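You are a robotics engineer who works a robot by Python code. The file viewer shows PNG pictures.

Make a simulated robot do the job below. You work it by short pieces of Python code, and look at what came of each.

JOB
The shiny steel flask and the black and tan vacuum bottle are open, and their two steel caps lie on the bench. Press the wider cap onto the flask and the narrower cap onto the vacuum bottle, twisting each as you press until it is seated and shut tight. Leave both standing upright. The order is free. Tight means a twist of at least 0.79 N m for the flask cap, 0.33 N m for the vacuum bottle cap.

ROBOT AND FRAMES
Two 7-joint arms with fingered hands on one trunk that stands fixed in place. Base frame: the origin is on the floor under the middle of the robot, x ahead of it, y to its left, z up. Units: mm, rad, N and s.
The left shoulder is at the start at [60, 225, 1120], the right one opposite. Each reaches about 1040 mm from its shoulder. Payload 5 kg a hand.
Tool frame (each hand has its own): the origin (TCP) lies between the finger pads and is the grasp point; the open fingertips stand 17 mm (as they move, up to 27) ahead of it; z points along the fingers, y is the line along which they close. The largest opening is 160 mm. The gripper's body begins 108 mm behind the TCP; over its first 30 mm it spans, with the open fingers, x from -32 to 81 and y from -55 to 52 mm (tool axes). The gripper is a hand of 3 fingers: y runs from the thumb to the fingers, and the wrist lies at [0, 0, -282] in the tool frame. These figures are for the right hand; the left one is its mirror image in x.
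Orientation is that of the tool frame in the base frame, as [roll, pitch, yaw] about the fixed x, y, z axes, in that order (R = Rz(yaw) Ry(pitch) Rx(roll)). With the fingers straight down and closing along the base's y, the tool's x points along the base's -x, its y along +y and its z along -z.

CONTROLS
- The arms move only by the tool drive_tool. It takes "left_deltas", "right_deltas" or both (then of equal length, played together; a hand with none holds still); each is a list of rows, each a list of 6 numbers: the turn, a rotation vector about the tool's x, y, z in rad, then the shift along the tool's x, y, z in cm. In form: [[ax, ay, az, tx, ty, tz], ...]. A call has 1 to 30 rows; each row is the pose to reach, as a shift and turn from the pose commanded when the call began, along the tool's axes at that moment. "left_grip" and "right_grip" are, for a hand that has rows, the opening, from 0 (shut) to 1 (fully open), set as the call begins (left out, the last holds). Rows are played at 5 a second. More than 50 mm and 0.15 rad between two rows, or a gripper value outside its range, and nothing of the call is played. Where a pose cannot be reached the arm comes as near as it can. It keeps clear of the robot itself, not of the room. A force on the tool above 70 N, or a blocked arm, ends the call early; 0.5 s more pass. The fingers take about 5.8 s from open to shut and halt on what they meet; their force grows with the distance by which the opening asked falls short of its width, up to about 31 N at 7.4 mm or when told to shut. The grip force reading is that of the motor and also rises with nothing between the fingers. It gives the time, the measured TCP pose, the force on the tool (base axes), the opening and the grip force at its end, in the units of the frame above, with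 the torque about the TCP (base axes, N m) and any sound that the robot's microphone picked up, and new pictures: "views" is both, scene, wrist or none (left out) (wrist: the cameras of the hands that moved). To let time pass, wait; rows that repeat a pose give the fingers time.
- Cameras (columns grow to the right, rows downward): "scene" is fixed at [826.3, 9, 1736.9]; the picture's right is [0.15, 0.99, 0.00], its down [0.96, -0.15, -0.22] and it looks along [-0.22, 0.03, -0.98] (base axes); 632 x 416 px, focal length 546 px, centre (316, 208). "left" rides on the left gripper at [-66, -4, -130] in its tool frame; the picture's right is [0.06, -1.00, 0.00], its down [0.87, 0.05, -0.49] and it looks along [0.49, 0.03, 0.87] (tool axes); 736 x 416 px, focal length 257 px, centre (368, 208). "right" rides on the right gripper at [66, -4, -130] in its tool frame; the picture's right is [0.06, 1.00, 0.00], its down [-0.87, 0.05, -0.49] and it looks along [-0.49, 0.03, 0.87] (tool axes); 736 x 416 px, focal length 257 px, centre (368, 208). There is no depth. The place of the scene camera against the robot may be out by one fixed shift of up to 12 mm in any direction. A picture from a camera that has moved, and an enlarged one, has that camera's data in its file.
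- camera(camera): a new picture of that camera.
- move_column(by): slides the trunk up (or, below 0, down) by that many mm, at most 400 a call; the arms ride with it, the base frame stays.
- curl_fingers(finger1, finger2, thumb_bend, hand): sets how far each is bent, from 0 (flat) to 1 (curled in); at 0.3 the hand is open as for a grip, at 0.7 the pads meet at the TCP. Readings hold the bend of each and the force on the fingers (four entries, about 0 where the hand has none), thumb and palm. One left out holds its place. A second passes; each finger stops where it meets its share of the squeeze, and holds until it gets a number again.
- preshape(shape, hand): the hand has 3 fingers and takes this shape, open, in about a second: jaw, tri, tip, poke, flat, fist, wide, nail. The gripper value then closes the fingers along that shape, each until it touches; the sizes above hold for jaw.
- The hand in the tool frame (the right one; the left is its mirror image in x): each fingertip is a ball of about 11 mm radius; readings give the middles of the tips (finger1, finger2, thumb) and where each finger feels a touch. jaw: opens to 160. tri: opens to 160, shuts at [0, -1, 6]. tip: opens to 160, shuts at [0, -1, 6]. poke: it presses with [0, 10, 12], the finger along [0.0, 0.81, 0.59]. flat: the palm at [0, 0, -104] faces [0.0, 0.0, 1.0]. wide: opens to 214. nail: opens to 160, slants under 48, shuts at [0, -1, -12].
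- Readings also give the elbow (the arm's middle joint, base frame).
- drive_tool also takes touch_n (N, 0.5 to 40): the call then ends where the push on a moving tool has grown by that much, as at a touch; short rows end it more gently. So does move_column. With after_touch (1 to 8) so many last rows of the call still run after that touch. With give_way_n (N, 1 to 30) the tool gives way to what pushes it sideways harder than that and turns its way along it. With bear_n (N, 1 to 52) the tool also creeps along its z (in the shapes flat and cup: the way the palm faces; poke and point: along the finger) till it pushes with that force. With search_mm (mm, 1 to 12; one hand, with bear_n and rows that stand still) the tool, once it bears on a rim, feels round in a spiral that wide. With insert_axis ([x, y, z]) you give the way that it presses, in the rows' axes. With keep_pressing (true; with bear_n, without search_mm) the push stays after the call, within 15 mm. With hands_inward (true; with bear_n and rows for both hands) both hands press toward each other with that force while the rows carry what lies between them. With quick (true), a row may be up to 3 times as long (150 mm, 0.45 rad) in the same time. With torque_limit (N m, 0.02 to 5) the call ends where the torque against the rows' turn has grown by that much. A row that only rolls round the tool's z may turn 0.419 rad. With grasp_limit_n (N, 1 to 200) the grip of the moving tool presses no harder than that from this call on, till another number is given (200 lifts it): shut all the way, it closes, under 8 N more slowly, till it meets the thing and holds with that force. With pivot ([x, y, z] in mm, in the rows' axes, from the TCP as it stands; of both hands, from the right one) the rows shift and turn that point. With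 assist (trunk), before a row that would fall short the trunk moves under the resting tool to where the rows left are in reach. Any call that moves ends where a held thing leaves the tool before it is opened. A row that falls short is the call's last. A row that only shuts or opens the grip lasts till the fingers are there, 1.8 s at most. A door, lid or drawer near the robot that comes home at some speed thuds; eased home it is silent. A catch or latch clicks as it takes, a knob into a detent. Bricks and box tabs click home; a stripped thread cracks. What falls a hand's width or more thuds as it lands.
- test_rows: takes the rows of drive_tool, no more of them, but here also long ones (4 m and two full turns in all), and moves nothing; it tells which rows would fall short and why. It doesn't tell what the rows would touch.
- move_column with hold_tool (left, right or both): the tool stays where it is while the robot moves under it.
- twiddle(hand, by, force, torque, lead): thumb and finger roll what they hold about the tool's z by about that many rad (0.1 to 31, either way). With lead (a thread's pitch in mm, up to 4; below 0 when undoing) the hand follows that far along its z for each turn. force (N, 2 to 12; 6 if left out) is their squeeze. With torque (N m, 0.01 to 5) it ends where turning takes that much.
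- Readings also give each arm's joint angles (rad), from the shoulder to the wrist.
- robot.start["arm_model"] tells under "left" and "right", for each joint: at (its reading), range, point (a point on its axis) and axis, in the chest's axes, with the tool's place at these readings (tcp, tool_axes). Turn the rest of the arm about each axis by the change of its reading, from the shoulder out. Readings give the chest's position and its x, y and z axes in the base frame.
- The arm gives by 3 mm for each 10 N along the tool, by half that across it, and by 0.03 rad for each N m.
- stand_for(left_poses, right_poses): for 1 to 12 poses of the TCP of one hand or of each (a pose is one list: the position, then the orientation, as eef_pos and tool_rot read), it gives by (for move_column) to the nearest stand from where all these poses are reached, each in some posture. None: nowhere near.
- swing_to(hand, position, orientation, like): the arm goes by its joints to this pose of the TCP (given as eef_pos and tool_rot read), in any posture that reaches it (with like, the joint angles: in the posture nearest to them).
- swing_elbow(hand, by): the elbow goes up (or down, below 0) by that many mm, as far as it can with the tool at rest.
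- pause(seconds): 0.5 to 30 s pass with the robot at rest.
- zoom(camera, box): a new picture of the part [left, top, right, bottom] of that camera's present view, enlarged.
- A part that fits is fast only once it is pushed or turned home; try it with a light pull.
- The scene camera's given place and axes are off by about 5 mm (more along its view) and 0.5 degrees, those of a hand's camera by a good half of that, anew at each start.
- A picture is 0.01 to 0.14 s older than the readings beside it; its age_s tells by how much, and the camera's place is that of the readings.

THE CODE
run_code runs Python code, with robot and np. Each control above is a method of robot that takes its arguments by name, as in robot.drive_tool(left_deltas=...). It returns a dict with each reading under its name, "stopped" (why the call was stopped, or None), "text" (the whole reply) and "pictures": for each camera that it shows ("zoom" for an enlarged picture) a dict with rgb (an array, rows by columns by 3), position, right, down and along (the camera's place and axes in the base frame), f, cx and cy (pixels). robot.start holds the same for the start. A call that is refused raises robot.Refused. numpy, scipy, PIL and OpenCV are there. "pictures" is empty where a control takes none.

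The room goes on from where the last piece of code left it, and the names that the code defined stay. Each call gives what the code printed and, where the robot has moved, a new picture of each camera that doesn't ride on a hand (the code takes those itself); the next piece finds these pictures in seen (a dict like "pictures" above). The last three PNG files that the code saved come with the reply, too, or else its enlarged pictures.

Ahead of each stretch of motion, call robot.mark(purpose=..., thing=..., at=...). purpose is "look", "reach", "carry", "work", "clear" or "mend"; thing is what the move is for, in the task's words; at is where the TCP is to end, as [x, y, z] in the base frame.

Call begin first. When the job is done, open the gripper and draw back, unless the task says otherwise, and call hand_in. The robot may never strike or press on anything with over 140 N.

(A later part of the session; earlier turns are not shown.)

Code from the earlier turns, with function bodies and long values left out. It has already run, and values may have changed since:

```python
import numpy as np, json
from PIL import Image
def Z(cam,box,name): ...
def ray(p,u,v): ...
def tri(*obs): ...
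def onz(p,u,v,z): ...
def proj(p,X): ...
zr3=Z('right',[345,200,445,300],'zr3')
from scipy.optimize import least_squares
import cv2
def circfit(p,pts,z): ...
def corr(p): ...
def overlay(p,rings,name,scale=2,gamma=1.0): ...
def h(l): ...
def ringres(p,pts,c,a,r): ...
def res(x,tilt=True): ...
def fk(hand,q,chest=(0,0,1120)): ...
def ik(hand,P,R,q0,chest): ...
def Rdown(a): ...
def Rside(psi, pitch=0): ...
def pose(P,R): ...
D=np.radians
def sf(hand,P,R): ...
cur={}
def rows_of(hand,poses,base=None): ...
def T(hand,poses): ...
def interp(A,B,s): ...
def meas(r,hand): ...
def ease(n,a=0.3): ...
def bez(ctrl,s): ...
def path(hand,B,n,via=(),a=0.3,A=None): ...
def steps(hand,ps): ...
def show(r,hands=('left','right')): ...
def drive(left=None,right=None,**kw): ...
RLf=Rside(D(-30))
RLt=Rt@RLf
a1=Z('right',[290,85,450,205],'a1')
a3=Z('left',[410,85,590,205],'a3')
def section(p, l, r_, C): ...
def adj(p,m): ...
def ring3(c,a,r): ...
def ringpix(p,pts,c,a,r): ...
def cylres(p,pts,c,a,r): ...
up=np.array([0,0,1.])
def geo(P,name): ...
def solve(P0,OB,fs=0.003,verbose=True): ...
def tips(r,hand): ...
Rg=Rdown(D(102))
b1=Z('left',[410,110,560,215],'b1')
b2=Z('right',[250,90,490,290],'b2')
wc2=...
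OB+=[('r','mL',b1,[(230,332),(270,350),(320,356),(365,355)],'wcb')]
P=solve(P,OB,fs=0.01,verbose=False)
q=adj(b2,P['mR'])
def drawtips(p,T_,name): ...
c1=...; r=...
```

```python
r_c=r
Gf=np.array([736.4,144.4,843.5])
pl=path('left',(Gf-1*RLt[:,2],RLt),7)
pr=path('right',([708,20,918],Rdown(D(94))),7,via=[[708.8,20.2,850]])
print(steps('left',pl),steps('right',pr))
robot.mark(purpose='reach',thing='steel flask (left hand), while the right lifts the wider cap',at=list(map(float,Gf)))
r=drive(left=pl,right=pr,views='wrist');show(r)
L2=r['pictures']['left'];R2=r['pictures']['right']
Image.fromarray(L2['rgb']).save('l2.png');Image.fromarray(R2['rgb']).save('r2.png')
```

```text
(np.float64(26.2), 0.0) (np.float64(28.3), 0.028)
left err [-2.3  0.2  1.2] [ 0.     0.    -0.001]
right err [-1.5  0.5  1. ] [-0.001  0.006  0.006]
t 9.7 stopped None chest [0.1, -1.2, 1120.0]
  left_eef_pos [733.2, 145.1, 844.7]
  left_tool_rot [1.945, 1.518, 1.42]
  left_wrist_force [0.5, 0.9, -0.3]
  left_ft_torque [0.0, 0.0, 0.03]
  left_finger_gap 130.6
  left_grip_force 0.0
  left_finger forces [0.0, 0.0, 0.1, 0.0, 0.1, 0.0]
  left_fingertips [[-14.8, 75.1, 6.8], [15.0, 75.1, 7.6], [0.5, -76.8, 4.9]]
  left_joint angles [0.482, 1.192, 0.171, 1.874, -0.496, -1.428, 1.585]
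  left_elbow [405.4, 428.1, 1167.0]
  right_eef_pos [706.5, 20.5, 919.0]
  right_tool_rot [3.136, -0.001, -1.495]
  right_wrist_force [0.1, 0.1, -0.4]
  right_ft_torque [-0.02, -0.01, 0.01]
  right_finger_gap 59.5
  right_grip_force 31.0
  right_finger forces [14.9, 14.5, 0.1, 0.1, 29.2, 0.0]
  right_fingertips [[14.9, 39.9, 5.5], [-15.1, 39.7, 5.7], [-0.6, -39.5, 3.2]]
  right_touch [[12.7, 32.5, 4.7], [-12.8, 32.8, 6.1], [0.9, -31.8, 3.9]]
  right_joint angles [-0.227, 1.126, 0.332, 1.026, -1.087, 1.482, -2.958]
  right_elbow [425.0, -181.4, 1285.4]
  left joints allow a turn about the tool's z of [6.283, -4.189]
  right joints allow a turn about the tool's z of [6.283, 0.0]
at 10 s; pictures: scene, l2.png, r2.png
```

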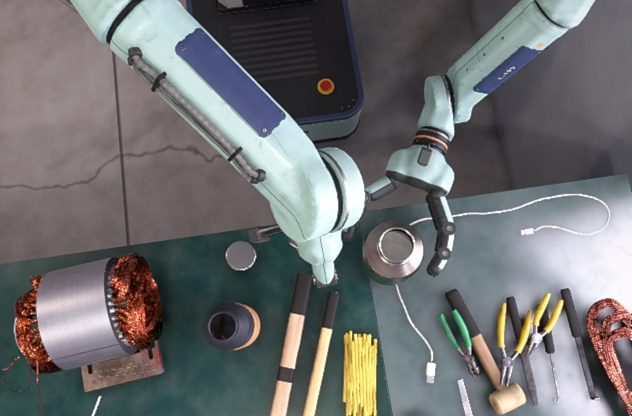

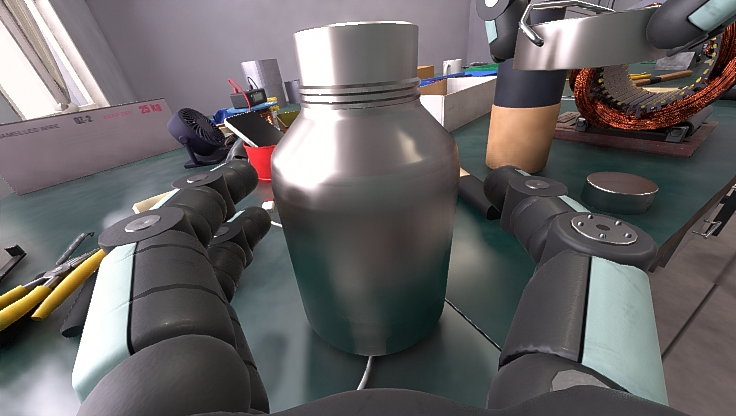

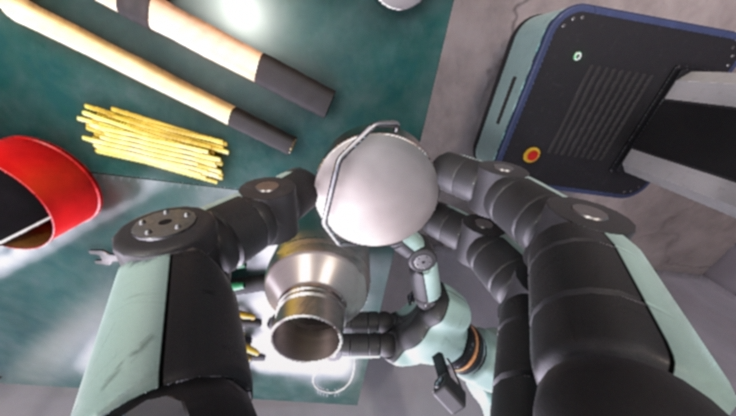

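```python
r_d=r
d1=Z('left',[270,10,445,110],'d1');d2=Z('left',[490,0,690,100],'d2');d3=Z('right',[240,270,380,370],'d3')
robot.mark(purpose='reach',thing='steel flask',at=list(map(float,Gf)))
r=drive(left=[cur['left']],left_grip=0.0);show(r,['left'])
r_e=r
```

```text
d1 (416, 736, 3) 1068.0 411.7 823.7
d2 (416, 736, 3) 944.8 -449.0 765.4
d3 (416, 736, 3) 1068.0 609.3 -257.9
left err [-0.3  0.4  1.5] [ 0.002  0.    -0.002]
t 13.3 stopped None chest [0.3, -1.0, 1120.0]
  left_eef_pos [735.2, 145.3, 845.0]
  left_tool_rot [1.948, 1.516, 1.422]
  left_wrist_force [1.0, 1.2, 0.5]
  left_mean force [0.37, 0.68, 0.03]
  left_ft_torque [0.01, -0.01, -0.07]
  left_finger_gap 90.8
  left_grip_force 31.0
  left_finger forces [15.9, 15.9, 0.0, 0.0, 29.9, 0.0]
  left_fingertips [[-15.3, 57.3, 5.9], [15.7, 58.6, 6.1], [0.2, -54.3, 5.3]]
  left_touch [[-15.0, 51.2, 4.8], [15.2, 51.2, 4.9], [0.1, -47.8, 6.8]]
  left_joint angles [0.482, 1.192, 0.171, 1.873, -0.497, -1.426, 1.587]
  left_elbow [405.8, 426.8, 1166.8]
  left joints allow a turn about the tool's z of [6.283, -4.189]
at 13 s; pictures: scene, d1.png, d2.png, d3.png
```

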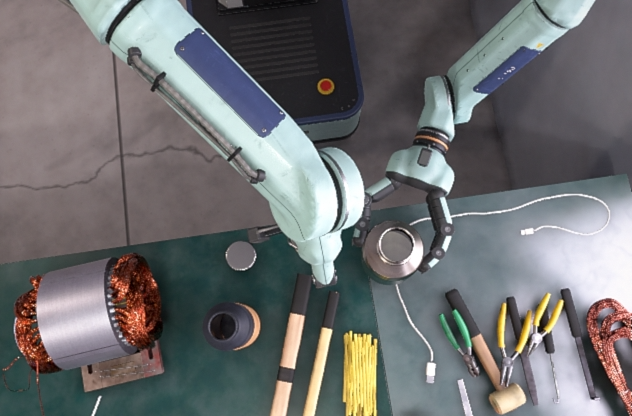

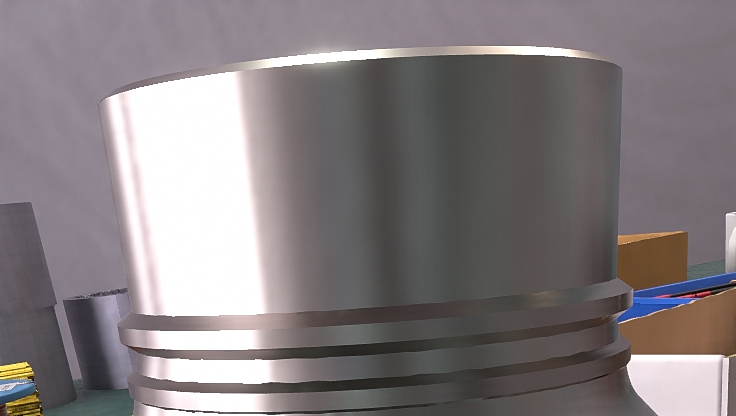

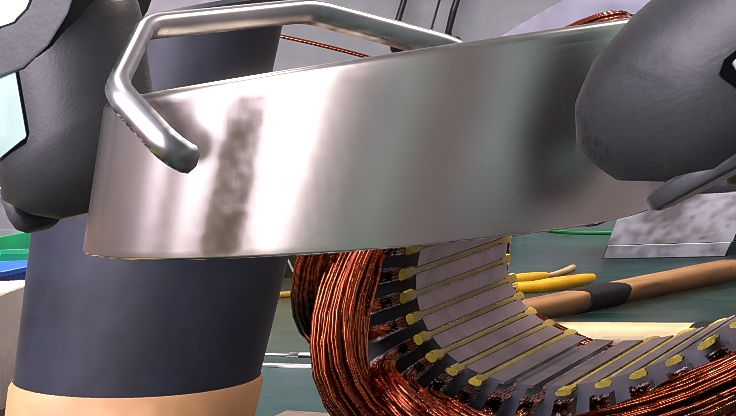

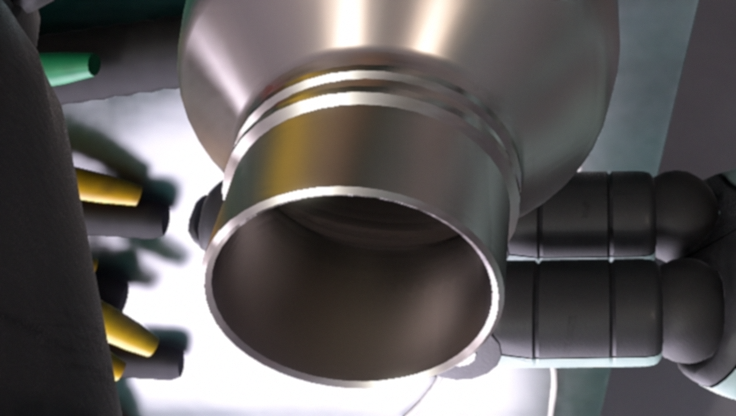

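```python
e1=Z('left',[270,10,445,110],'e1')
Tf=np.array([716.5,106.0,844.5])
robot.mark(purpose='carry',thing='steel flask',at=[716.5,106,841])
p0=cur['left'][0]
pl=path('left',(Tf,RLf),8,via=[p0+[0,0,16],Tf+[0,0,14]])
print(np.round([p for p,_ in pl],1))
r=drive(left=pl);show(r,['left'])
r=drive(left=[(Tf-[0,0,k],RLf) for k in (1.5,3,4.5,6)],touch_n=2.5,views='wrist');show(r,['left'])
Image.fromarray(r['pictures']['left']['rgb']).save('l3.png')
```

```text
e1 (416, 736, 3) 1068.0 411.7 823.7
[[735.5 144.7 845.2]
 [734.4 142.6 849.6]
 [730.9 135.4 853.8]
 [726.  125.4 855.3]
 [721.1 115.5 853.8]
 [717.6 108.3 849.9]
 [716.6 106.2 846. ]
 [716.5 106.  844.5]]
left err [-0.4  1.3  3.5] [0.003 0.002 0.002]
t 15.8 stopped None chest [0.6, 0.3, 1118.4]
  left_eef_pos [716.1, 107.3, 848.0]
  left_tool_rot [2.578, 1.567, 2.056]
  left_wrist_force [-0.6, -0.1, -6.1]
  left_ft_torque [0.01, 0.06, 0.01]
  left_finger_gap 90.7
  left_grip_force 30.7
  left_finger forces [15.1, 16.0, 0.1, 0.0, 31.0, 0.0]
  left_fingertips [[-15.3, 57.3, 5.9], [15.7, 58.6, 6.1], [0.2, -54.3, 5.3]]
  left_touch [[-15.0, 51.2, 4.6], [15.5, 50.0, 3.6], [0.7, -48.2, 6.5]]
  left_joint angles [0.464, 1.227, 0.216, 1.939, -0.415, -1.487, 1.543]
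  left_elbow [413.1, 417.1, 1155.6]
  left joints allow a turn about the tool's z of [6.283, -3.491]
left err [0.1 1.  4.7] [0.001 0.003 0.003]
t 17.3 stopped stopped in row 4 (left hand): the force on the tool changed by as much as was asked; the commanded pose now lies on the row's line, as far along as the tool got chest [0.5, 0.3, 1118.4]
  left_eef_pos [716.6, 107.0, 843.2]
  left_tool_rot [-2.85, 1.568, 2.913]
  left_wrist_force [-0.4, 0.2, -3.2]
  left_ft_torque [-0.11, 0.09, -0.02]
  left_finger_gap 90.7
  left_grip_force 31.1
  left_finger forces [15.1, 15.8, 0.0, 0.0, 31.1, 0.0]
  left_fingertips [[-15.3, 57.3, 5.9], [15.7, 58.6, 6.1], [0.2, -54.3, 5.3]]
  left_touch [[-14.9, 51.5, 4.8], [14.9, 50.1, 5.6], [0.1, -46.6, 6.6]]
  left_joint angles [0.468, 1.237, 0.216, 1.93, -0.421, -1.487, 1.545]
  left_elbow [414.0, 415.8, 1151.9]
  left joints allow a turn about the tool's z of [6.283, -3.491]
  stopped in row 4 (left hand) the force on the tool changed by as much as was asked; the commanded pose now lies on the row's line, as far along as the tool got
at 17 s; pictures: scene, e1.png, l3.png
```

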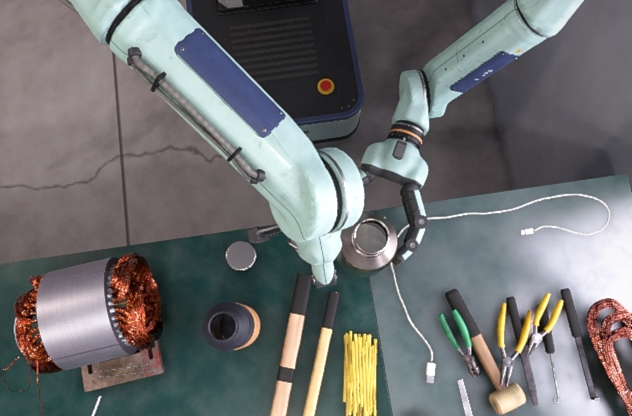

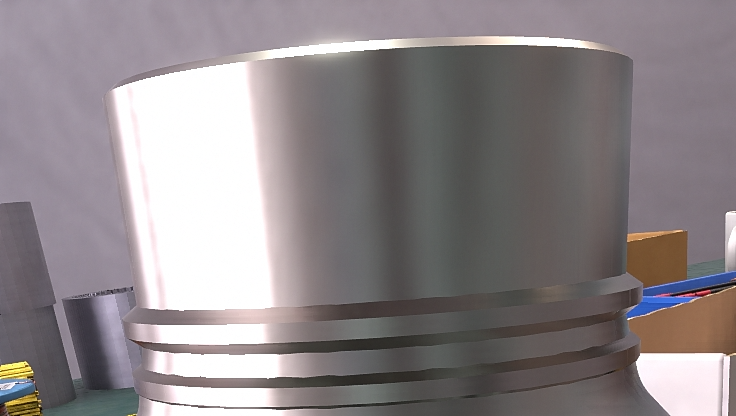

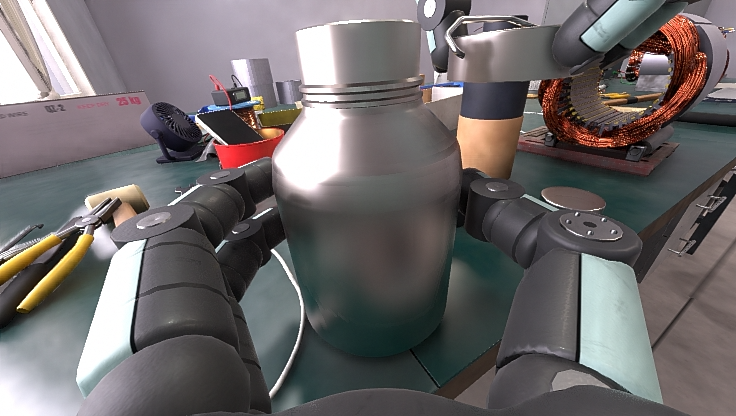

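```python
r_f=r
cur['left']=(np.array([716.5,106,843.2]),RLf)
f1=Z('left',[270,10,445,110],'f1');f2=Z('left',[425,0,605,100],'f2');f3=Z('right',[265,240,425,350],'f3')
show(r,['right'])
```

```text
f1 (416, 736, 3) 1068.0 411.7 823.7
f2 (416, 736, 3) 1049.8 -233.1 850.5
f3 (416, 736, 3) 970.9 455.0 -121.0
t 17.3 stopped stopped in row 4 (left hand): the force on the tool changed by as much as was asked; the commanded pose now lies on the row's line, as far along as the tool got chest [0.5, 0.3, 1118.4]
  right_eef_pos [706.8, 20.3, 918.8]
  right_tool_rot [3.136, -0.001, -1.495]
  right_wrist_force [-0.1, 0.1, -0.6]
  right_ft_torque [0.0, 0.01, -0.01]
  right_finger_gap 59.5
  right_grip_force 30.4
  right_finger forces [14.9, 14.5, 0.0, 0.0, 29.2, 0.1]
  right_fingertips [[14.9, 39.9, 5.5], [-15.1, 39.7, 5.7], [-0.6, -39.5, 3.2]]
  right_touch [[13.4, 32.6, 5.1], [-13.5, 33.3, 5.4], [1.4, -31.1, 3.1]]
  right_joint angles [-0.227, 1.126, 0.332, 1.025, -1.087, 1.484, -2.96]
  right_elbow [424.5, -181.3, 1282.9]
  left joints allow a turn about the tool's z of [6.283, -3.491]
  stopped in row 4 (left hand) the force on the tool changed by as much as was asked; the commanded pose now lies on the row's line, as far along as the tool got
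at 17 s; pictures: f1.png, f2.png, f3.png
```

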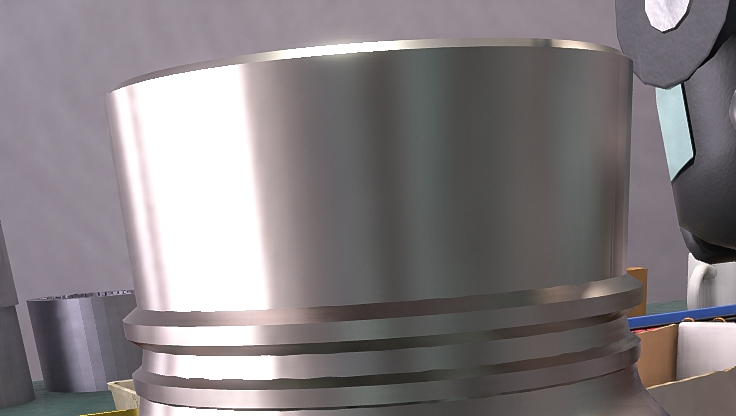

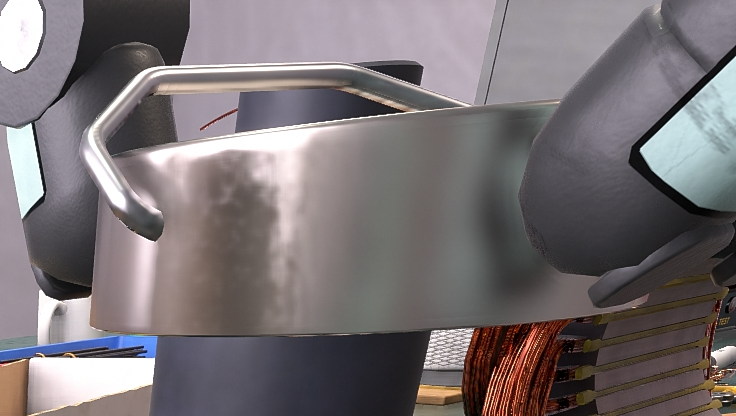

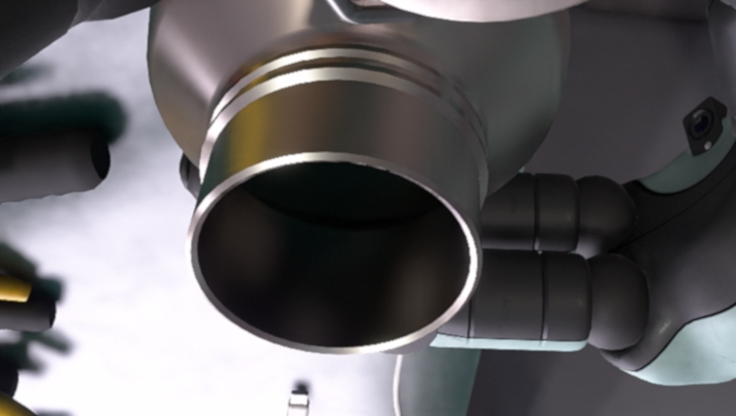

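```python
f4=Z('right',[290,112,465,255],'f4');f5=Z('left',[255,235,485,375],'f5');f6=Z('scene',[325,205,425,290],'f6')
```

```text
f4 (416, 736, 3) 746.9 340.4 279.3
f5 (416, 736, 3) 762.9 362.1 -80.2
f6 (416, 632, 3) 2671.1 27.2 14.7
at 17 s; pictures: f4.png, f5.png, f6.png
```

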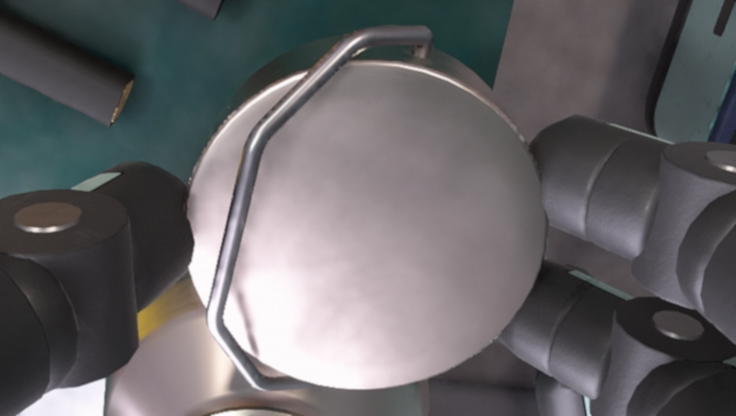

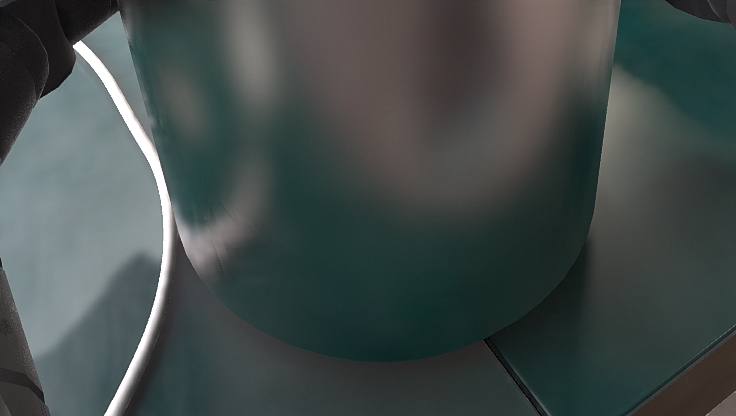

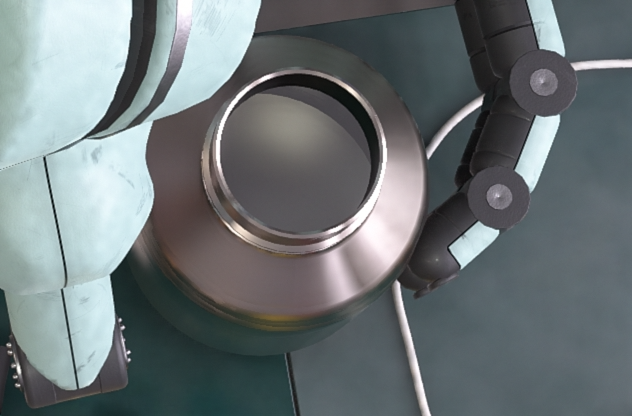

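```python
def fitobj(obs_,x0,rings,prior=None):
    # x = [cx,cy,cz,ax,ay,...]; rings: name -> f(x) = (offset along the axis, radius)
    def parts(x):
        a=np.array([x[3],x[4],1]);a/=np.linalg.norm(a);out=[]
        for kind,m,p,pts,name in obs_:
            o,rad=rings[name](x);q=adj(p,P[m])
            out.append(np.array((ringpix if kind=='r' else cylres)(q,pts,x[:3]+a*o,a,rad)))
        return out
    f=lambda x:np.r_[np.concatenate(parts(x))/.5,prior(x) if prior else []]
    s=least_squares(f,np.array(x0,float),x_scale='jac',loss='soft_l1')
    print(s.x.round(3),'+-',np.sqrt(np.diag(np.linalg.pinv(s.jac.T@s.jac))).round(3))
    for o,e in zip(obs_,parts(s.x)):print('   ',o[0],o[1],o[4],e.round(1))
    return s.x
FR=dict(m=lambda x:(0,x[5]),b=lambda x:(-x[7],x[6]))
xf=fitobj([('r','mL',f1,[(130,84),(200,69),(300,57),(400,49),(500,46),(600,50)],'m'),('c','mL',f1,[(107,100),(135,300),(633,65),(627,270)],'m'),
 ('r','mR',f3,[(187,250),(202,205),(250,168),(330,152),(400,163),(455,200),(483,258),(465,308),(420,340),(350,354),(280,344),(220,312)],'m'),
 ('r','mL',f5,[(215,293),(270,337),(330,357),(390,362),(450,353),(510,324),(560,280)],'b'),('c','mL',f5,[(122,20),(175,225),(621,5),(595,205)],'b'),
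 ('r','mS',f6,[(213,155),(238,93),(300,67),(362,93),(387,155),(362,216),(300,241),(238,216)],'m'),('r','mS',f6,[(150,305),(200,341),(265,356),(330,343)],'b')],
 [717,107,923,0,0,26.3,49,157.7],FR)
CR=dict(t=lambda x:(0,x[5]),b=lambda x:(-x[6],x[5]))
capR=[(190,180),(215,128),(260,88),(370,60),(440,72),(500,114),(535,165),(547,230),(528,300),(480,356),(420,383),(360,389),(300,381),(192,275)]
xc=fitobj([('r','mR',f4,capR,'t'),('r','mL',f2,[(150,148),(240,133),(330,121),(430,110),(540,101)],'t'),('r','mL',f2,[(110,332),(200,336),(320,335),(440,330),(560,319)],'b'),('c','mL',f2,[(98,210),(90,320)],'t'),
 ('r','mL',d2,[(180,88),(280,71),(380,55),(500,38),(610,22)],'t'),('r','mL',d2,[(110,257),(290,255),(400,248),(500,237),(620,218)],'b'),('c','mL',d2,[(101,120),(84,245)],'t')],[707,20,919,0,0,33.2,20],CR)
pm,Rm=meas(r_f,'right');print('cap top in tool',Rm.T@(xc[:3]-pm),'axis',Rm.T@np.array([xc[3],xc[4],1]), 'tool z',Rm[:,2])
xc0=fitobj([('r','mR',c1,[(253,200),(268,152),(295,120),(380,89),(435,100),(480,135),(506,175),(513,215),(495,268),(455,305),(410,322),(375,325),(260,245)],'t')],[708,20,782,0,0,33.2,20],CR,prior=lambda x:[(x[5]-33.2)/.1,(x[6]-20),x[3]/.002,x[4]/.002])
pm,Rm=meas(r_c,'right');print('at grasp, cap top in tool',Rm.T@(xc0[:3]-pm),Rm.T@up)
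```

```text
[716.389 105.186 921.348  -0.001   0.017  26.795  48.902 150.977] +- [0.26  0.249 0.176 0.005 0.003 0.177 0.367 1.132]
    r mL m [0.4 0.1 0.1 0.2 0.3 0.3]
    c mL m [-3.6 -2.8  1.5  1.4]
    r mR m [-0.2 -0.6 -0.4 -0.2  0.1 -0.5 -0.3  0.4  0.7  0.7  0.5  0.3]
    r mL b [-0.8 -0.2 -0.   0.3  0.5 -0.1 -0.2]
    c mL b [-1.2  0.2  0.7  0.1]
    r mS m [-0.2 -0.8 -0.4  0.1  0.1  0.5  0.8  0.9]
    r mS b [-1.1 -1.1  0.9  4.3]
[702.43   18.136 918.341  -0.      0.018  33.184  20.311] +- [0.25  0.27  0.171 0.006 0.005 0.19  0.206]
    r mR t [ 0.1  0.6  0.6 -0.   0.1 -0.6 -0.6 -0.4  0.2  0.9  0.7  0.4  0.7 -0.1]
    r mL t [0.4 0.1 0.  0.  0.2]
    r mL b [-0.3 -0.3 -0.2 -0.   0.1]
    c mL t [-1.4 -1.4]
    r mL t [ 0.   0.  -0.   0.2 -0. ]
    r mL b [0.1 0.  0.2 0.1 0.3]
    c mL t [-0.1 -0.2]
cap top in tool [1.82628042 4.51889361 0.48589777] axis [-0.01686173  0.00440501 -1.00000837] tool z [-0.00550084 -0.00142061 -0.99998386]
[704.408  18.641 779.756   0.     -0.     33.198  20.   ] +- [0.27  0.396 0.781 0.002 0.002 0.1   1.   ]
    r mR t [-0.2  0.1  0.4  0.4 -0.  -1.1 -0.5  0.2  0.4  0.2 -0.  -0.  -0.5]
at grasp, cap top in tool [0.27009272 3.83587628 1.63401487] [-0.002      -0.00259265 -0.99999464]
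at 17 s; pictures: none, as the robot has not moved
```

```python
def circ3(pts):
    pts=np.array(pts)[:,:2];s=least_squares(lambda c:np.linalg.norm(pts-c[:2],axis=1)-c[2],[0,0,30]);return s.x
print('cap by touch',circ3(r_c['right_touch']+r_d['right_touch']+r_f['right_touch']))
_geo=geo
def axis_of(f):
    a=np.array([f[3],f[4],1.]);return a/np.linalg.norm(a)
def geo(P,name):
    if ':' in name:
        k,part=name.split(':');f=P[k];a=axis_of(f)
        o,rad=dict(fm=(0,P['fl'][3]),fb=(-P['fl'][7],P['fl'][6]),wc=(0,P['wc'][3]),wcb=(P['zb'][0]-P['wc'][2],P['wc'][3]),
                   sc=(0,P['sc'][3]),scb=(P['zb'][0]-P['sc'][2],P['sc'][3]),bm=(0,P['bo'][3]),bb=(P['zb'][0]+1-P['bo'][2],P['bo'][4]))[part]
        return f[:3]+a*o,a,rad
    return _geo(P,name)
def solve2(P0,OB,extra=None,verbose=True,last=0):
    P0=dict(P0);groups=[];gi=[]
    for o in OB:
        if o[1]=='mS':gi.append(None);continue
        for j,g in enumerate(groups):
            if np.linalg.norm(g-o[2]['position'])<1.2:gi.append('g%d'%j);break
        else:groups.append(np.array(o[2]['position']));gi.append('g%d'%(len(groups)-1))
    for j in range(len(groups)):P0.setdefault('g%d'%j,np.zeros(6))
    keys=list(P0);ix=np.cumsum([0]+[len(P0[k]) for k in keys])
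    un=lambda x:{k:x[ix[i]:ix[i+1]] for i,k in enumerate(keys)}
    def parts(P):
        out=[]
        for (kind,m,p,pts,name),g in zip(OB,gi):
            q=adj(p,P[m]+(np.r_[P[g],0] if g else 0))
            if kind=='r':out.append(np.array(ringpix(q,pts,*geo(P,name))))
            elif kind=='c':out.append(np.array(cylres(q,pts,*geo(P,name))))
            else:
                X=P[name] if len(P[name])==3 else np.r_[P[name],P['zb']]
                out.append((proj(q,X)-pts)*((X-q['position'])@q['along'])/q['f'])
        return out
    def f(x):
        P=un(x);sh=np.array([3,3,6]+[.005]*3+[.005]);ss=np.array([9]*3+[.009]*3+[.005])
        return np.r_[np.concatenate(parts(P))/0.4,P['mL']/sh,P['mR']/sh,P['mS']/ss,np.concatenate([P['g%d'%j]/([.6]*3+[.002]*3) for j in range(len(groups))]),extra(P) if extra else []]
    s=least_squares(f,np.concatenate([P0[k] for k in keys]),x_scale='jac',loss='soft_l1',f_scale=2,max_nfev=12)
    P=un(s.x);sd=un(np.sqrt(np.diag(np.linalg.pinv(s.jac.T@s.jac))))
    for k in keys:print(k,P[k].round(3),'+-',sd[k].round(3))
    if verbose:
        for o,e in list(zip(OB,parts(P)))[-last:]:print(o[0],o[1],o[4],e.round(1))
    if extra:print('extra',np.round(extra(P),1))
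    return P
OB2=OB+[('r','mL',d1,[(125,90),(200,75),(300,64),(400,57),(500,54),(590,59)],'fm'),('c','mL',d1,[(100,108),(130,305),(623,72),(618,275)],'fm'),
('r','mR',d3,[(204,280),(220,236),(270,199),(345,186),(420,197),(478,235),(505,293),(487,343),(440,374),(365,388),(295,377),(235,342)],'fm'),
('r','mL',f1,[(130,84),(200,69),(300,57),(400,49),(500,46),(600,50)],'F2:fm'),('c','mL',f1,[(107,100),(135,300),(633,65),(627,270)],'F2:fm'),
 ('r','mR',f3,[(187,250),(202,205),(250,168),(330,152),(400,163),(455,200),(483,258),(465,308),(420,340),(350,354),(280,344),(220,312)],'F2:fm'),
 ('r','mL',f5,[(215,293),(270,337),(330,357),(390,362),(450,353),(510,324),(560,280)],'F2:fb'),('c','mL',f5,[(122,20),(175,225),(621,5),(595,205)],'F2:fb'),
 ('r','mS',f6,[(213,155),(238,93),(300,67),(362,93),(387,155),(362,216),(300,241),(238,216)],'F2:fm'),('r','mS',f6,[(150,305),(200,341),(265,356)],'F2:fb'),
 ('r','mR',f4,capR,'C2:wc'),('r','mL',f2,[(150,148),(240,133),(330,121),(430,110),(540,101)],'C2:wc'),('r','mL',f2,[(110,332),(200,336),(320,335),(440,330),(560,319)],'C2:wcb'),('c','mL',f2,[(98,210),(90,320)],'C2:wc'),
 ('r','mL',d2,[(180,88),(280,71),(380,55),(500,38),(610,22)],'C2:wc'),('r','mL',d2,[(110,257),(290,255),(400,248),(500,237),(620,218)],'C2:wcb'),('c','mL',d2,[(101,120),(84,245)],'C2:wc')]
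P['F2']=np.array([717,107,922,0,0.]);P['C2']=np.array([705,20,919,0,0.])
def touchres(P,r_,hand,name):
    p,R=meas(r_,hand);c,a,rad=geo(P,name);X=p+np.array(r_[hand+'_touch'])@R.T-c
    e=np.linalg.norm(X-np.outer(X@a,a),axis=1)-rad
    return e-(e[:2].mean()+e[2])/2
def extra(P): return np.r_[touchres(P,r_d,'right','C2:wc'),touchres(P,r_f,'right','C2:wc'),touchres(P,r_f,'left','F2:fb')]/.7
P=solve2(P,OB2,extra,last=17)
pm,Rm=meas(r_f,'right');print('cap top in tool',Rm.T@(P['C2'][:3]-pm),'axis',Rm.T@axis_of(P['C2']))
```

```text
cap by touch [-0.17317317  1.89647739 33.49043736]
mL [-2.536 -0.716 -1.04  -0.005  0.    -0.     0.005] +- [0.771 0.879 1.025 0.002 0.002 0.002 0.003]
mR [-0.386  0.642  9.991  0.002  0.    -0.004 -0.   ] +- [0.63  0.865 1.098 0.002 0.002 0.002 0.003]
mS [-7.683  6.884 -4.102 -0.013  0.004 -0.013  0.003] +- [1.686 1.793 4.225 0.002 0.002 0.002 0.004]
wc [708.859  21.501 780.842  33.488] +- [0.456 0.504 1.035 0.115]
sc [ 699.312 -107.43   781.215   25.612] +- [0.509 0.636 1.063 0.095]
zb [760.261] +- [1.067]
bo [ 818.55  -126.89   939.819   20.999   36.255] +- [0.618 0.747 0.921 0.116 0.22 ]
fl [736.872 142.218 925.164  26.628  -0.01   -0.054  49.458 157.866] +- [0.399 0.538 0.829 0.105 0.002 0.002 0.189 0.601]
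seam [648.398 111.463] +- [0.532 0.58 ]
bA [732.744   3.714 789.787] +- [0.495 0.579 1.097]
bB [732.461  38.59  790.315] +- [0.492 0.545 1.042]
bC [720.784 -13.683 782.245] +- [0.532 0.567 1.152]
bD [720.307  56.791 782.786] +- [0.502 0.551 1.057]
F2 [718.366 107.414 922.263  -0.003  -0.003] +- [0.373 0.495 0.864 0.003 0.003]
C2 [704.529  20.37  918.525   0.007   0.017] +- [0.279 0.494 0.913 0.006 0.005]
g0 [ 0.598  0.157 -0.017  0.004 -0.     0.001] +- [0.553 0.597 0.544 0.002 0.002 0.002]
g1 [0.283 0.151 0.056 0.002 0.002 0.   ] +- [0.573 0.561 0.571 0.002 0.002 0.002]
g2 [-0.308  0.125 -0.049 -0.    -0.    -0.   ] +- [0.465 0.464 0.483 0.002 0.002 0.002]
g3 [ 0.317 -0.614  0.359 -0.     0.002  0.003] +- [0.475 0.525 0.527 0.002 0.002 0.002]
g4 [ 0.303 -0.564  0.091  0.001  0.001 -0.001] +- [0.449 0.488 0.484 0.002 0.002 0.002]
g5 [-0.459  0.402  0.535 -0.003  0.001 -0.008] +- [0.492 0.506 0.576 0.003 0.002 0.004]
g6 [-0.442  0.419 -0.012 -0.002 -0.003 -0.   ] +- [0.492 0.497 0.5   0.002 0.002 0.002]
g7 [-1.627  0.232 -2.005 -0.004 -0.004  0.   ] +- [0.639 0.495 0.629 0.003 0.003 0.002]
r mL fm [-0.8  1.3  2.3  2.4  1.7 -0.5]
c mL fm [-0.5 -0.2 -0.2  0. ]
r mR fm [-0.4 -0.3  0.2  0.4  0.8  0.3 -0.2 -0.1 -0.2 -0.1 -0.  -0.3]
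r mL F2:fm [0.3 0.2 0.2 0.2 0.2 0.3]
c mL F2:fm [-0.1  0.5  0.   0.2]
r mR F2:fm [ 0.2 -0.  -0.1 -0.1  0.2 -0.4 -0.2  0.2  0.4  0.3  0.2  0.3]
r mL F2:fb [-0.3 -0.1 -0.3 -0.2 -0.  -0.5 -0.1]
c mL F2:fb [0.7 1.2 0.8 1. ]
r mS F2:fm [ 0.7  0.4  0.6  0.4 -0.2 -0.1  0.4  1.1]
r mS F2:fb [ 0.4 -0.9 -0.5]
r mR C2:wc [-0.1  0.5  0.6  0.2  0.4 -0.2 -0.2 -0.2  0.2  0.8  0.5  0.1  0.5 -0.4]
r mL C2:wc [-0.  -0.3 -0.4 -0.3 -0. ]
r mL C2:wcb [-0.1 -0.2 -0.1  0.2  0.3]
c mL C2:wc [-0.3 -0.2]
r mL C2:wc [0.  0.3 0.2 0.3 0.2]
r mL C2:wcb [0.3 0.2 0.3 0.2 0.2]
c mL C2:wc [0.2 0. ]
extra [-0.7 -0.2  0.4 -0.3  0.5 -0.1  1.7 -0.4 -0.7]
cap top in tool [-0.2416176   2.25782977  0.28788249] axis [-0.01528403 -0.00296771 -0.99987879]
at 17 s; pictures: none, as the robot has not moved
```

```python
capoff=np.array([-0.2,2.1,0.3])
Rh=Rdown(D(83));mouth=P['F2'][:3].copy()
H=np.r_[mouth[:2],mouth[2]+20.3+5]-Rh@capoff
p0=cur['right'][0]
pr=path('right',(H,Rh),8,via=[p0+[0,0,50],[H[0]-6,45,H[2]+14],H+[0,0,8]])
print(np.round([p for p,_ in pr],1))
pl=path('left',(cur['left'][0]-[0,0,2],RLf),8)
t=robot.test_rows(right_deltas=rows_of('right',pr));print(t['text'])
if 'every row is in reach' in t['text']:
    robot.mark(purpose='carry',thing='wider cap',at=list(map(float,H)))
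    r=drive(left=pl,right=pr,views='wrist');show(r)
    r_g=r
```

```text
[[708.1  20.2 925. ]
 [708.8  23.4 941.1]
 [711.1  35.9 954.4]
 [714.3  56.6 958.3]
 [717.5  80.6 956.6]
 [719.7 100.  952.4]
 [720.4 106.5 949. ]
 [720.4 107.  947.9]]
every row is in reach
right fingertips at the last pose, as now bent (base frame): [[677.0, 96.0, 943.0], [681.0, 125.0, 943.0], [758.0, 101.0, 945.0]]
left err [0.  0.6 2. ] [ 0.001  0.001 -0.   ]
right err [-1.9 -2.7  1.9] [-0.002  0.003  0.004]
t 19.2 stopped None chest [0.3, 0.2, 1118.4]
  left_eef_pos [716.5, 106.6, 843.2]
  left_tool_rot [2.712, 1.569, 2.188]
  left_wrist_force [-0.5, 1.5, 0.8]
  left_ft_torque [-0.09, 0.06, 0.01]
  left_finger_gap 90.7
  left_grip_force 30.8
  left_finger forces [16.0, 16.3, 0.0, 0.0, 30.2, 0.0]
  left_fingertips [[-15.3, 57.3, 5.9], [15.7, 58.6, 6.1], [0.2, -54.3, 5.3]]
  left_touch [[-14.8, 51.0, 4.9], [14.8, 50.4, 5.2], [0.2, -47.1, 5.7]]
  left_joint angles [0.466, 1.239, 0.216, 1.93, -0.421, -1.489, 1.543]
  left_elbow [412.3, 416.3, 1150.1]
  right_eef_pos [718.5, 104.3, 949.8]
  right_tool_rot [3.139, -0.002, -1.689]
  right_wrist_force [0.7, -0.6, -0.7]
  right_ft_torque [0.01, 0.0, -0.02]
  right_finger_gap 59.5
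  right_grip_force 31.2
  right_finger forces [14.9, 14.5, 0.1, 0.1, 29.0, 0.1]
  right_fingertips [[14.9, 39.9, 5.5], [-15.1, 39.7, 5.7], [-0.6, -39.5, 3.2]]
  right_touch [[12.3, 33.6, 4.9], [-13.5, 32.6, 6.0], [1.0, -32.3, 3.9]]
  right_joint angles [-0.419, 1.318, 0.255, 0.585, -1.1, 1.759, -2.939]
  right_elbow [417.8, -87.7, 1240.9]
  left joints allow a turn about the tool's z of [6.283, -3.491]
  right joints allow a turn about the tool's z of [6.109, 0.0]
at 19 s; pictures: scene
```

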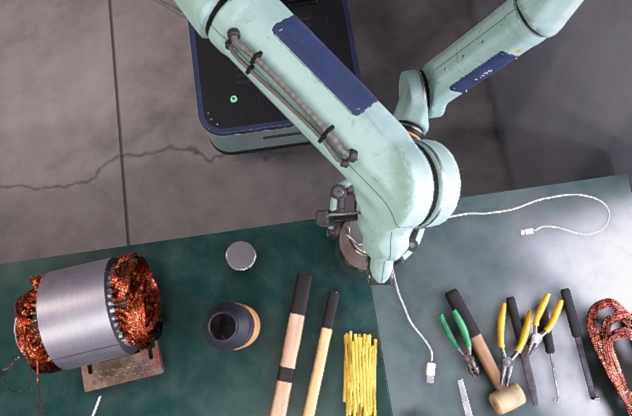

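```python
rr=robot.camera(camera='right');print(rr['text']);print(rr['pictures']['right']['position'],r['pictures']['right']['position'])
g1=Z('left',[240,0,490,110],'g1');g2=Z('right',[270,85,480,275],'g2')
print(g1['position'],r['pictures']['left']['position'],g2['position'])
```

```text
taken
[ 717.9   40.1 1078.7] [ 717.9   40.1 1078.7]
g1 (416, 736, 3) 755.8 376.8 612.4
g2 (416, 736, 3) 562.1 352.7 269.3
[600.5 165.3 910.2] [600.5 165.3 910.2] [ 717.9   40.1 1078.7]
at 19 s; pictures: g1.png, g2.png
```

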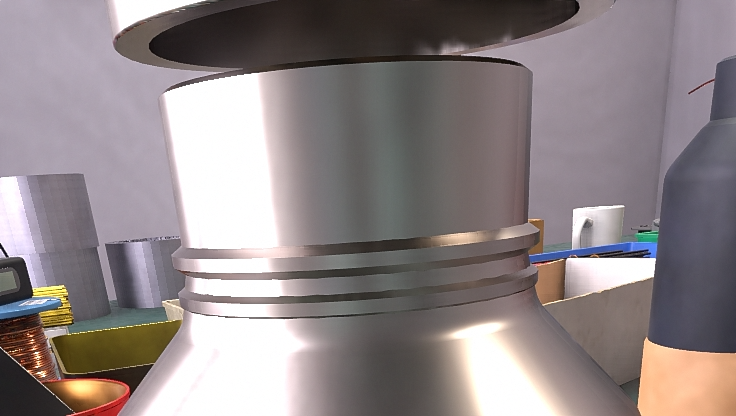

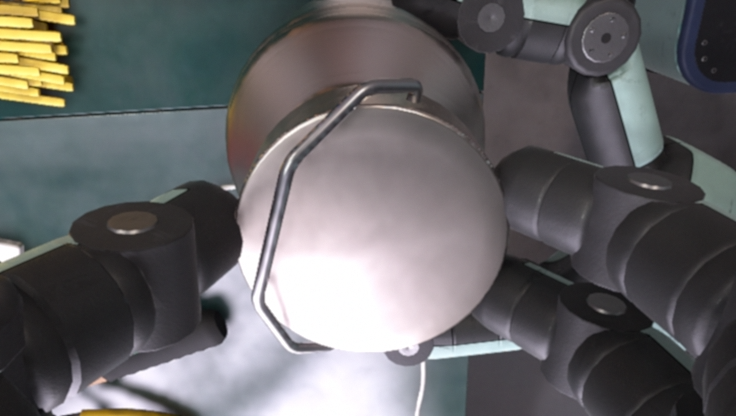

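```python
g3=Z('left',[268,0,378,62],'g3');g4=Z('left',[352,0,462,62],'g4')
```

```text
g3 (416, 736, 3) 1717.8 669.1 1391.7
g4 (416, 736, 3) 1717.8 107.1 1391.7
at 19 s; pictures: g3.png, g4.png
```

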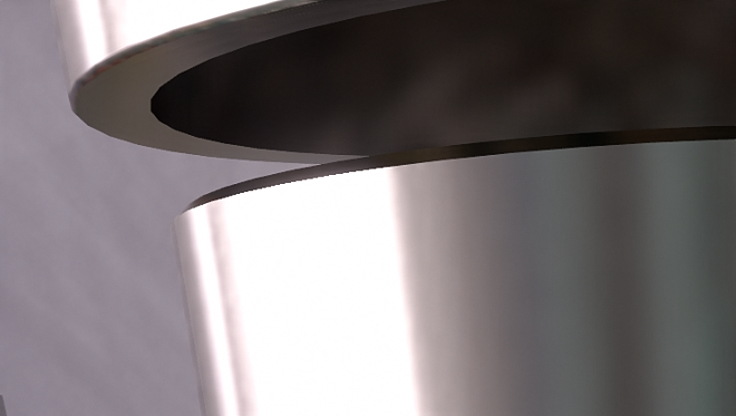

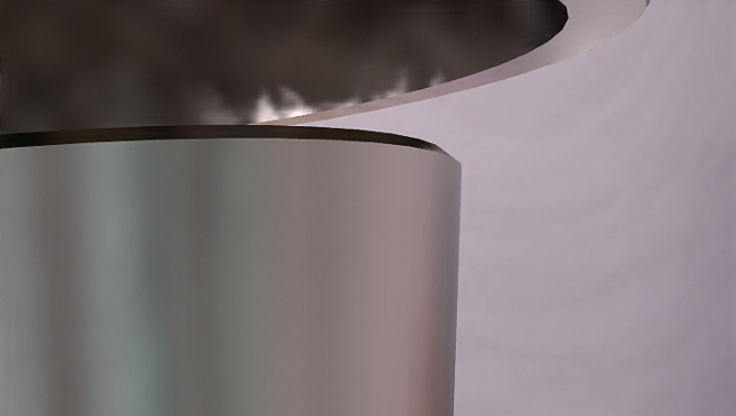

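```python
xn=fitobj([('r','mL',g3,[(200,205),(300,180),(400,166),(550,150),(700,140)],'m'),('r','mL',g4,[(200,138),(320,139),(420,149)],'m'),('c','mL',g3,[(175,225),(202,410)],'m'),('c','mL',g4,[(461,170),(455,410)],'m')],
  [718,107,922,0,0,26.6,49.4,157.8],FR,prior=lambda x:[(x[5]-26.63)/.1,x[6]-49.4,x[7]-157.8])
UR=dict(o=lambda x:(0.5,x[5]),i=lambda x:(0,x[6]))
xu=fitobj([('r','mL',g3,[(151,105),(170,78),(230,50),(320,24),(430,3),(175,128),(235,145),(340,155)],'i'),('r','mL',g4,[(568,15),(545,45),(480,72),(400,95),(300,116)],'i'),('c','mL',g3,[(59,10),(69,92)],'o'),('c','mL',g4,[(648,3)],'o')],
  [717,105,929,0,0,33.5,28],UR,prior=lambda x:[(x[5]-33.49)/.1])
pm,Rm=meas(r_g,'right');print('cap by hand',pm+Rm@(capoff+[0,0,20.5]),'tool up',-Rm[:,2])
dlt=xu[:3]-xn[:3];print('cap - neck',dlt.round(2),'lateral',dlt@RLf[:,1],'depth',dlt@RLf[:,2])
for z_ in (862,866,870):print(z_,circfit(adj(g2,P['mR']),[(226,135),(236,85),(265,43),(310,14),(410,16),(455,50),(481,105),(233,175)],z_))
```

```text
[718.609 104.327 922.443   0.011  -0.009  26.63   49.4   157.8  ] +- [1.209 0.697 0.65  0.024 0.016 0.1   1.    1.   ]
    r mL m [-0.  -0.   0.1  0.  -0. ]
    r mL m [-0. -0.  0.]
    c mL m [-0.1  0.1]
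    c mL m [-0.1  0.1]
[715.609 102.667 928.521   0.011   0.008  33.49   29.191] +- [1.134 0.629 0.212 0.009 0.006 0.1   0.406]
    r mL i [-0.  -0.  -0.  -0.   0.1  0.  -0.  -0. ]
    r mL i [ 0. -0.  0.  0.  0.]
    c mL o [-0.2  0.1]
    c mL o [0.]
cap by hand [716.37979096 104.71131407 929.00515606] tool up [0.00281042 0.00168029 0.99999464]
cap - neck [-3.   -1.66  6.08] lateral -2.937874155592551 depth -1.7684608282071261
862 (array([720.6, 108.2,  48.6]), 0.31)
866 (array([720.6, 107. ,  47.7]), 0.3)
870 (array([720.5, 105.8,  46.8]), 0.3)
at 19 s; pictures: none, as the robot has not moved
```

```python
H2=H+[1.0,0.8,0]
robot.mark(purpose='carry',thing='wider cap',at=[float(H2[0]),float(H2[1]),926.0])
r=drive(right=[(H2-[0,0,k],Rh) for k in (0.5,2,4,7,10,13,16,18,20,22,24,26)],touch_n=4,views='wrist');show(r)
r_h=r
h1=Z('left',[240,0,490,125],'h1')
```

```text
right err [-0.8 -1.5  8. ] [-0.002  0.002  0.004]
t 21.8 stopped stopped in row 11 (right hand): the force on the tool changed by as much as was asked; the commanded pose now lies on the row's line, as far along as the tool got chest [0.3, 0.3, 1118.3]
  left_eef_pos [715.1, 105.1, 843.0]
  left_tool_rot [-2.205, 1.564, -2.726]
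  left_wrist_force [-0.7, 0.3, -2.8]
  left_ft_torque [-0.12, 0.07, -0.03]
  left_finger_gap 90.3
  left_grip_force 31.5
  left_finger forces [15.3, 15.9, 0.1, 0.0, 30.5, 0.0]
  left_fingertips [[-15.3, 57.3, 5.9], [15.7, 58.6, 6.1], [0.2, -54.3, 5.3]]
  left_touch [[-15.2, 51.4, 5.1], [14.8, 50.5, 4.8], [-0.3, -46.3, 5.9]]
  left_joint angles [0.468, 1.237, 0.218, 1.932, -0.421, -1.485, 1.546]
  left_elbow [414.8, 419.0, 1150.2]
  right_eef_pos [720.6, 106.3, 929.9]
  right_tool_rot [3.14, -0.002, -1.689]
  right_wrist_force [-1.1, 0.0, 1.2]
  right_ft_torque [0.02, -0.02, -0.01]
  right_finger_gap 58.6
  right_grip_force 30.8
  right_finger forces [15.8, 15.0, 0.1, 0.0, 29.6, 0.0]
  right_fingertips [[14.9, 39.9, 5.5], [-15.2, 38.9, 6.0], [0.8, -41.4, 4.6]]
  right_touch [[12.6, 33.2, 5.2], [-13.7, 31.2, 6.2], [0.7, -33.1, 4.4]]
  right_joint angles [-0.41, 1.34, 0.257, 0.586, -1.091, 1.723, -2.92]
  right_elbow [420.0, -84.3, 1228.5]
  right joints allow a turn about the tool's z of [6.109, 0.0]
  stopped in row 11 (right hand) the force on the tool changed by as much as was asked; the commanded pose now lies on the row's line, as far along as the tool got
h1 (416, 736, 3) 755.8 376.8 612.4
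at 22 s; pictures: scene, h1.png
```

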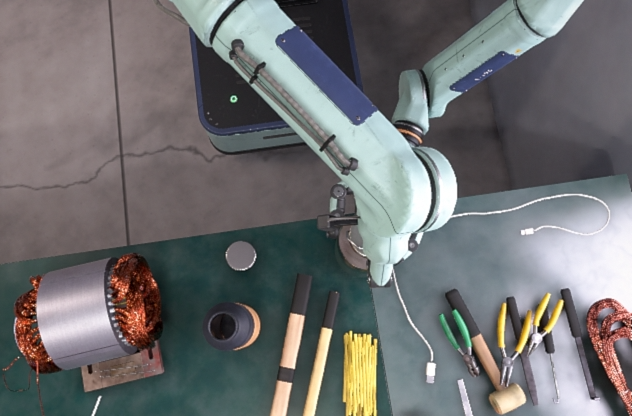

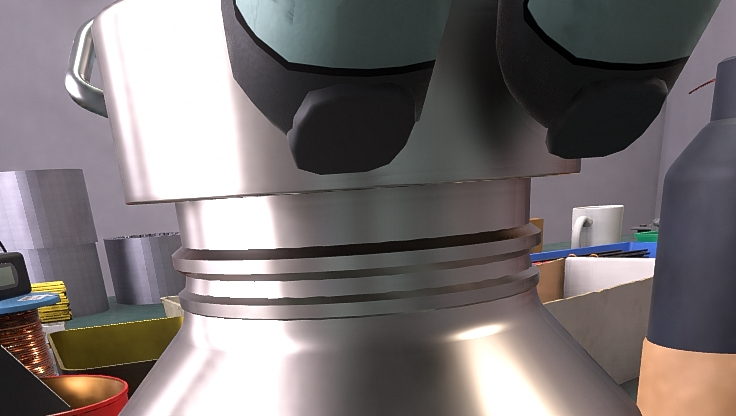

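```python
def twist(total,step,bear,limit,pivot=None,**kw):
    n=int(np.ceil(total/step-1e-9))
    rows=[[0,0,float(total*(i+1)/n),0,0,0] for i in range(n)]
    a=dict(right_deltas=rows,bear_n=bear,torque_limit=limit,**kw)
    if pivot is not None:a['pivot']=pivot
    r=robot.drive_tool(**a);cur['right']=meas(r,'right');return r
robot.mark(purpose='work',thing='wider cap',at=[720,106,926])
r=twist(4.4,0.147,15,0.4,pivot=[0,1,0],views='wrist');show(r)
r_i=r
i1=Z('left',[240,0,490,125],'i1')
```

```text
t 28.4 stopped None chest [0.5, -0.2, 1119.4]
  left_eef_pos [715.1, 105.5, 843.0]
  left_tool_rot [-2.149, 1.563, -2.673]
  left_wrist_force [1.7, 1.9, -6.2]
  left_ft_torque [-0.08, 0.09, -0.03]
  left_finger_gap 90.2
  left_grip_force 31.1
  left_finger forces [16.3, 16.6, 0.1, 0.1, 29.8, 0.1]
  left_fingertips [[-15.3, 57.3, 5.9], [15.7, 58.6, 6.1], [0.2, -54.3, 5.3]]
  left_touch [[-14.0, 51.3, 5.1], [15.4, 50.9, 5.1], [-0.3, -47.3, 5.5]]
  left_joint angles [0.468, 1.239, 0.216, 1.93, -0.422, -1.482, 1.55]
  left_elbow [416.9, 416.4, 1152.3]
  right_eef_pos [718.2, 106.4, 926.1]
  right_tool_rot [-3.135, 0.002, 0.192]
  right_wrist_force [-2.4, -2.6, 13.5]
  right_ft_torque [-0.04, 0.0, 0.05]
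  right_finger_gap 58.9
  right_grip_force 31.0
  right_finger forces [17.1, 16.5, 0.0, 0.0, 31.5, 0.0]
  right_fingertips [[14.9, 39.9, 5.5], [-15.2, 38.9, 6.0], [0.8, -41.4, 4.6]]
  right_touch [[12.8, 31.9, 6.5], [-13.4, 31.7, 5.6], [0.8, -32.8, 3.4]]
  right_joint angles [-0.557, 1.332, -0.279, 0.621, -0.52, 1.627, 1.368]
  right_elbow [405.1, -56.6, 1244.6]
  right joints allow a turn about the tool's z of [1.745, -4.538]
i1 (416, 736, 3) 755.8 376.8 612.4
at 28 s; pictures: scene, i1.png
```

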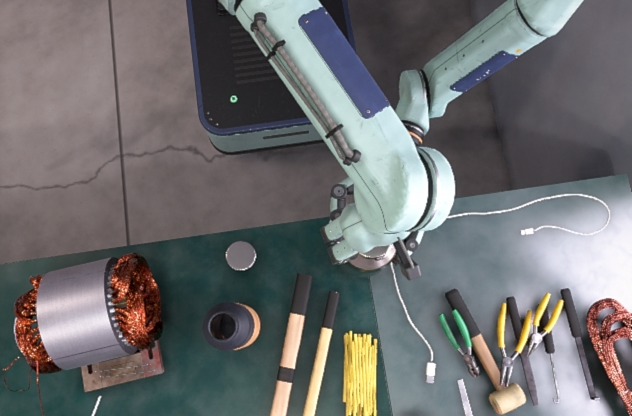

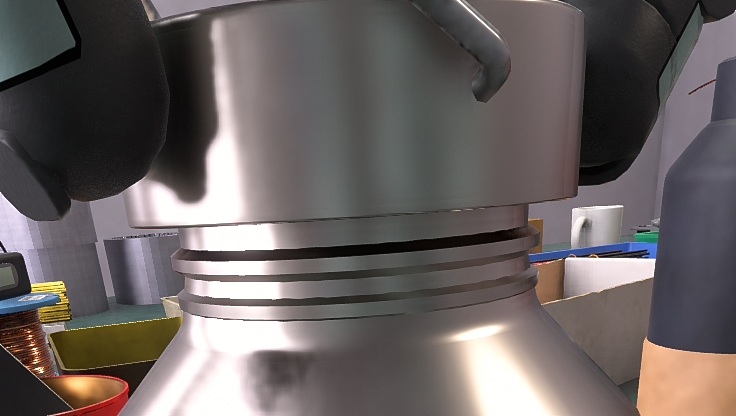

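```python
robot.mark(purpose='work',thing='wider cap',at=[718,106,925])
r=twist(1.55,0.09,15,0.7,pivot=[0,1,0],views='wrist');show(r)
r_j=r
j1=Z('left',[240,0,490,125],'j1')
```

```text
t 32.5 stopped None chest [0.5, -0.2, 1119.5]
  left_eef_pos [714.9, 105.3, 843.1]
  left_tool_rot [-2.152, 1.564, -2.678]
  left_wrist_force [0.0, 1.6, -6.9]
  left_ft_torque [-0.09, 0.08, -0.08]
  left_finger_gap 90.2
  left_grip_force 30.5
  left_finger forces [16.0, 16.3, 0.1, 0.1, 30.2, 0.1]
  left_fingertips [[-15.3, 57.3, 5.9], [15.7, 58.6, 6.1], [0.2, -54.3, 5.3]]
  left_touch [[-15.3, 51.4, 5.5], [14.5, 51.5, 5.9], [0.6, -46.8, 5.8]]
  left_joint angles [0.468, 1.237, 0.216, 1.93, -0.424, -1.482, 1.55]
  left_elbow [414.2, 419.8, 1151.7]
  right_eef_pos [720.2, 107.9, 925.5]
  right_tool_rot [-3.137, -0.001, -1.354]
  right_wrist_force [0.0, -2.3, 14.6]
  right_ft_torque [-0.03, 0.04, 0.12]
  right_finger_gap 58.9
  right_grip_force 30.8
  right_finger forces [17.3, 15.7, 0.0, 0.0, 31.9, 0.0]
  right_fingertips [[14.9, 39.9, 5.5], [-15.2, 38.9, 6.0], [0.8, -41.4, 4.6]]
  right_touch [[13.1, 31.9, 6.4], [-12.3, 32.0, 6.2], [0.6, -33.6, 4.1]]
  right_joint angles [-0.625, 1.365, -0.538, 0.616, -0.274, 1.632, 2.833]
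  right_elbow [396.7, -36.2, 1240.0]
  right joints allow a turn about the tool's z of [0.175, -5.934]
j1 (416, 736, 3) 755.8 376.8 612.4
at 32 s; pictures: scene, j1.png
```

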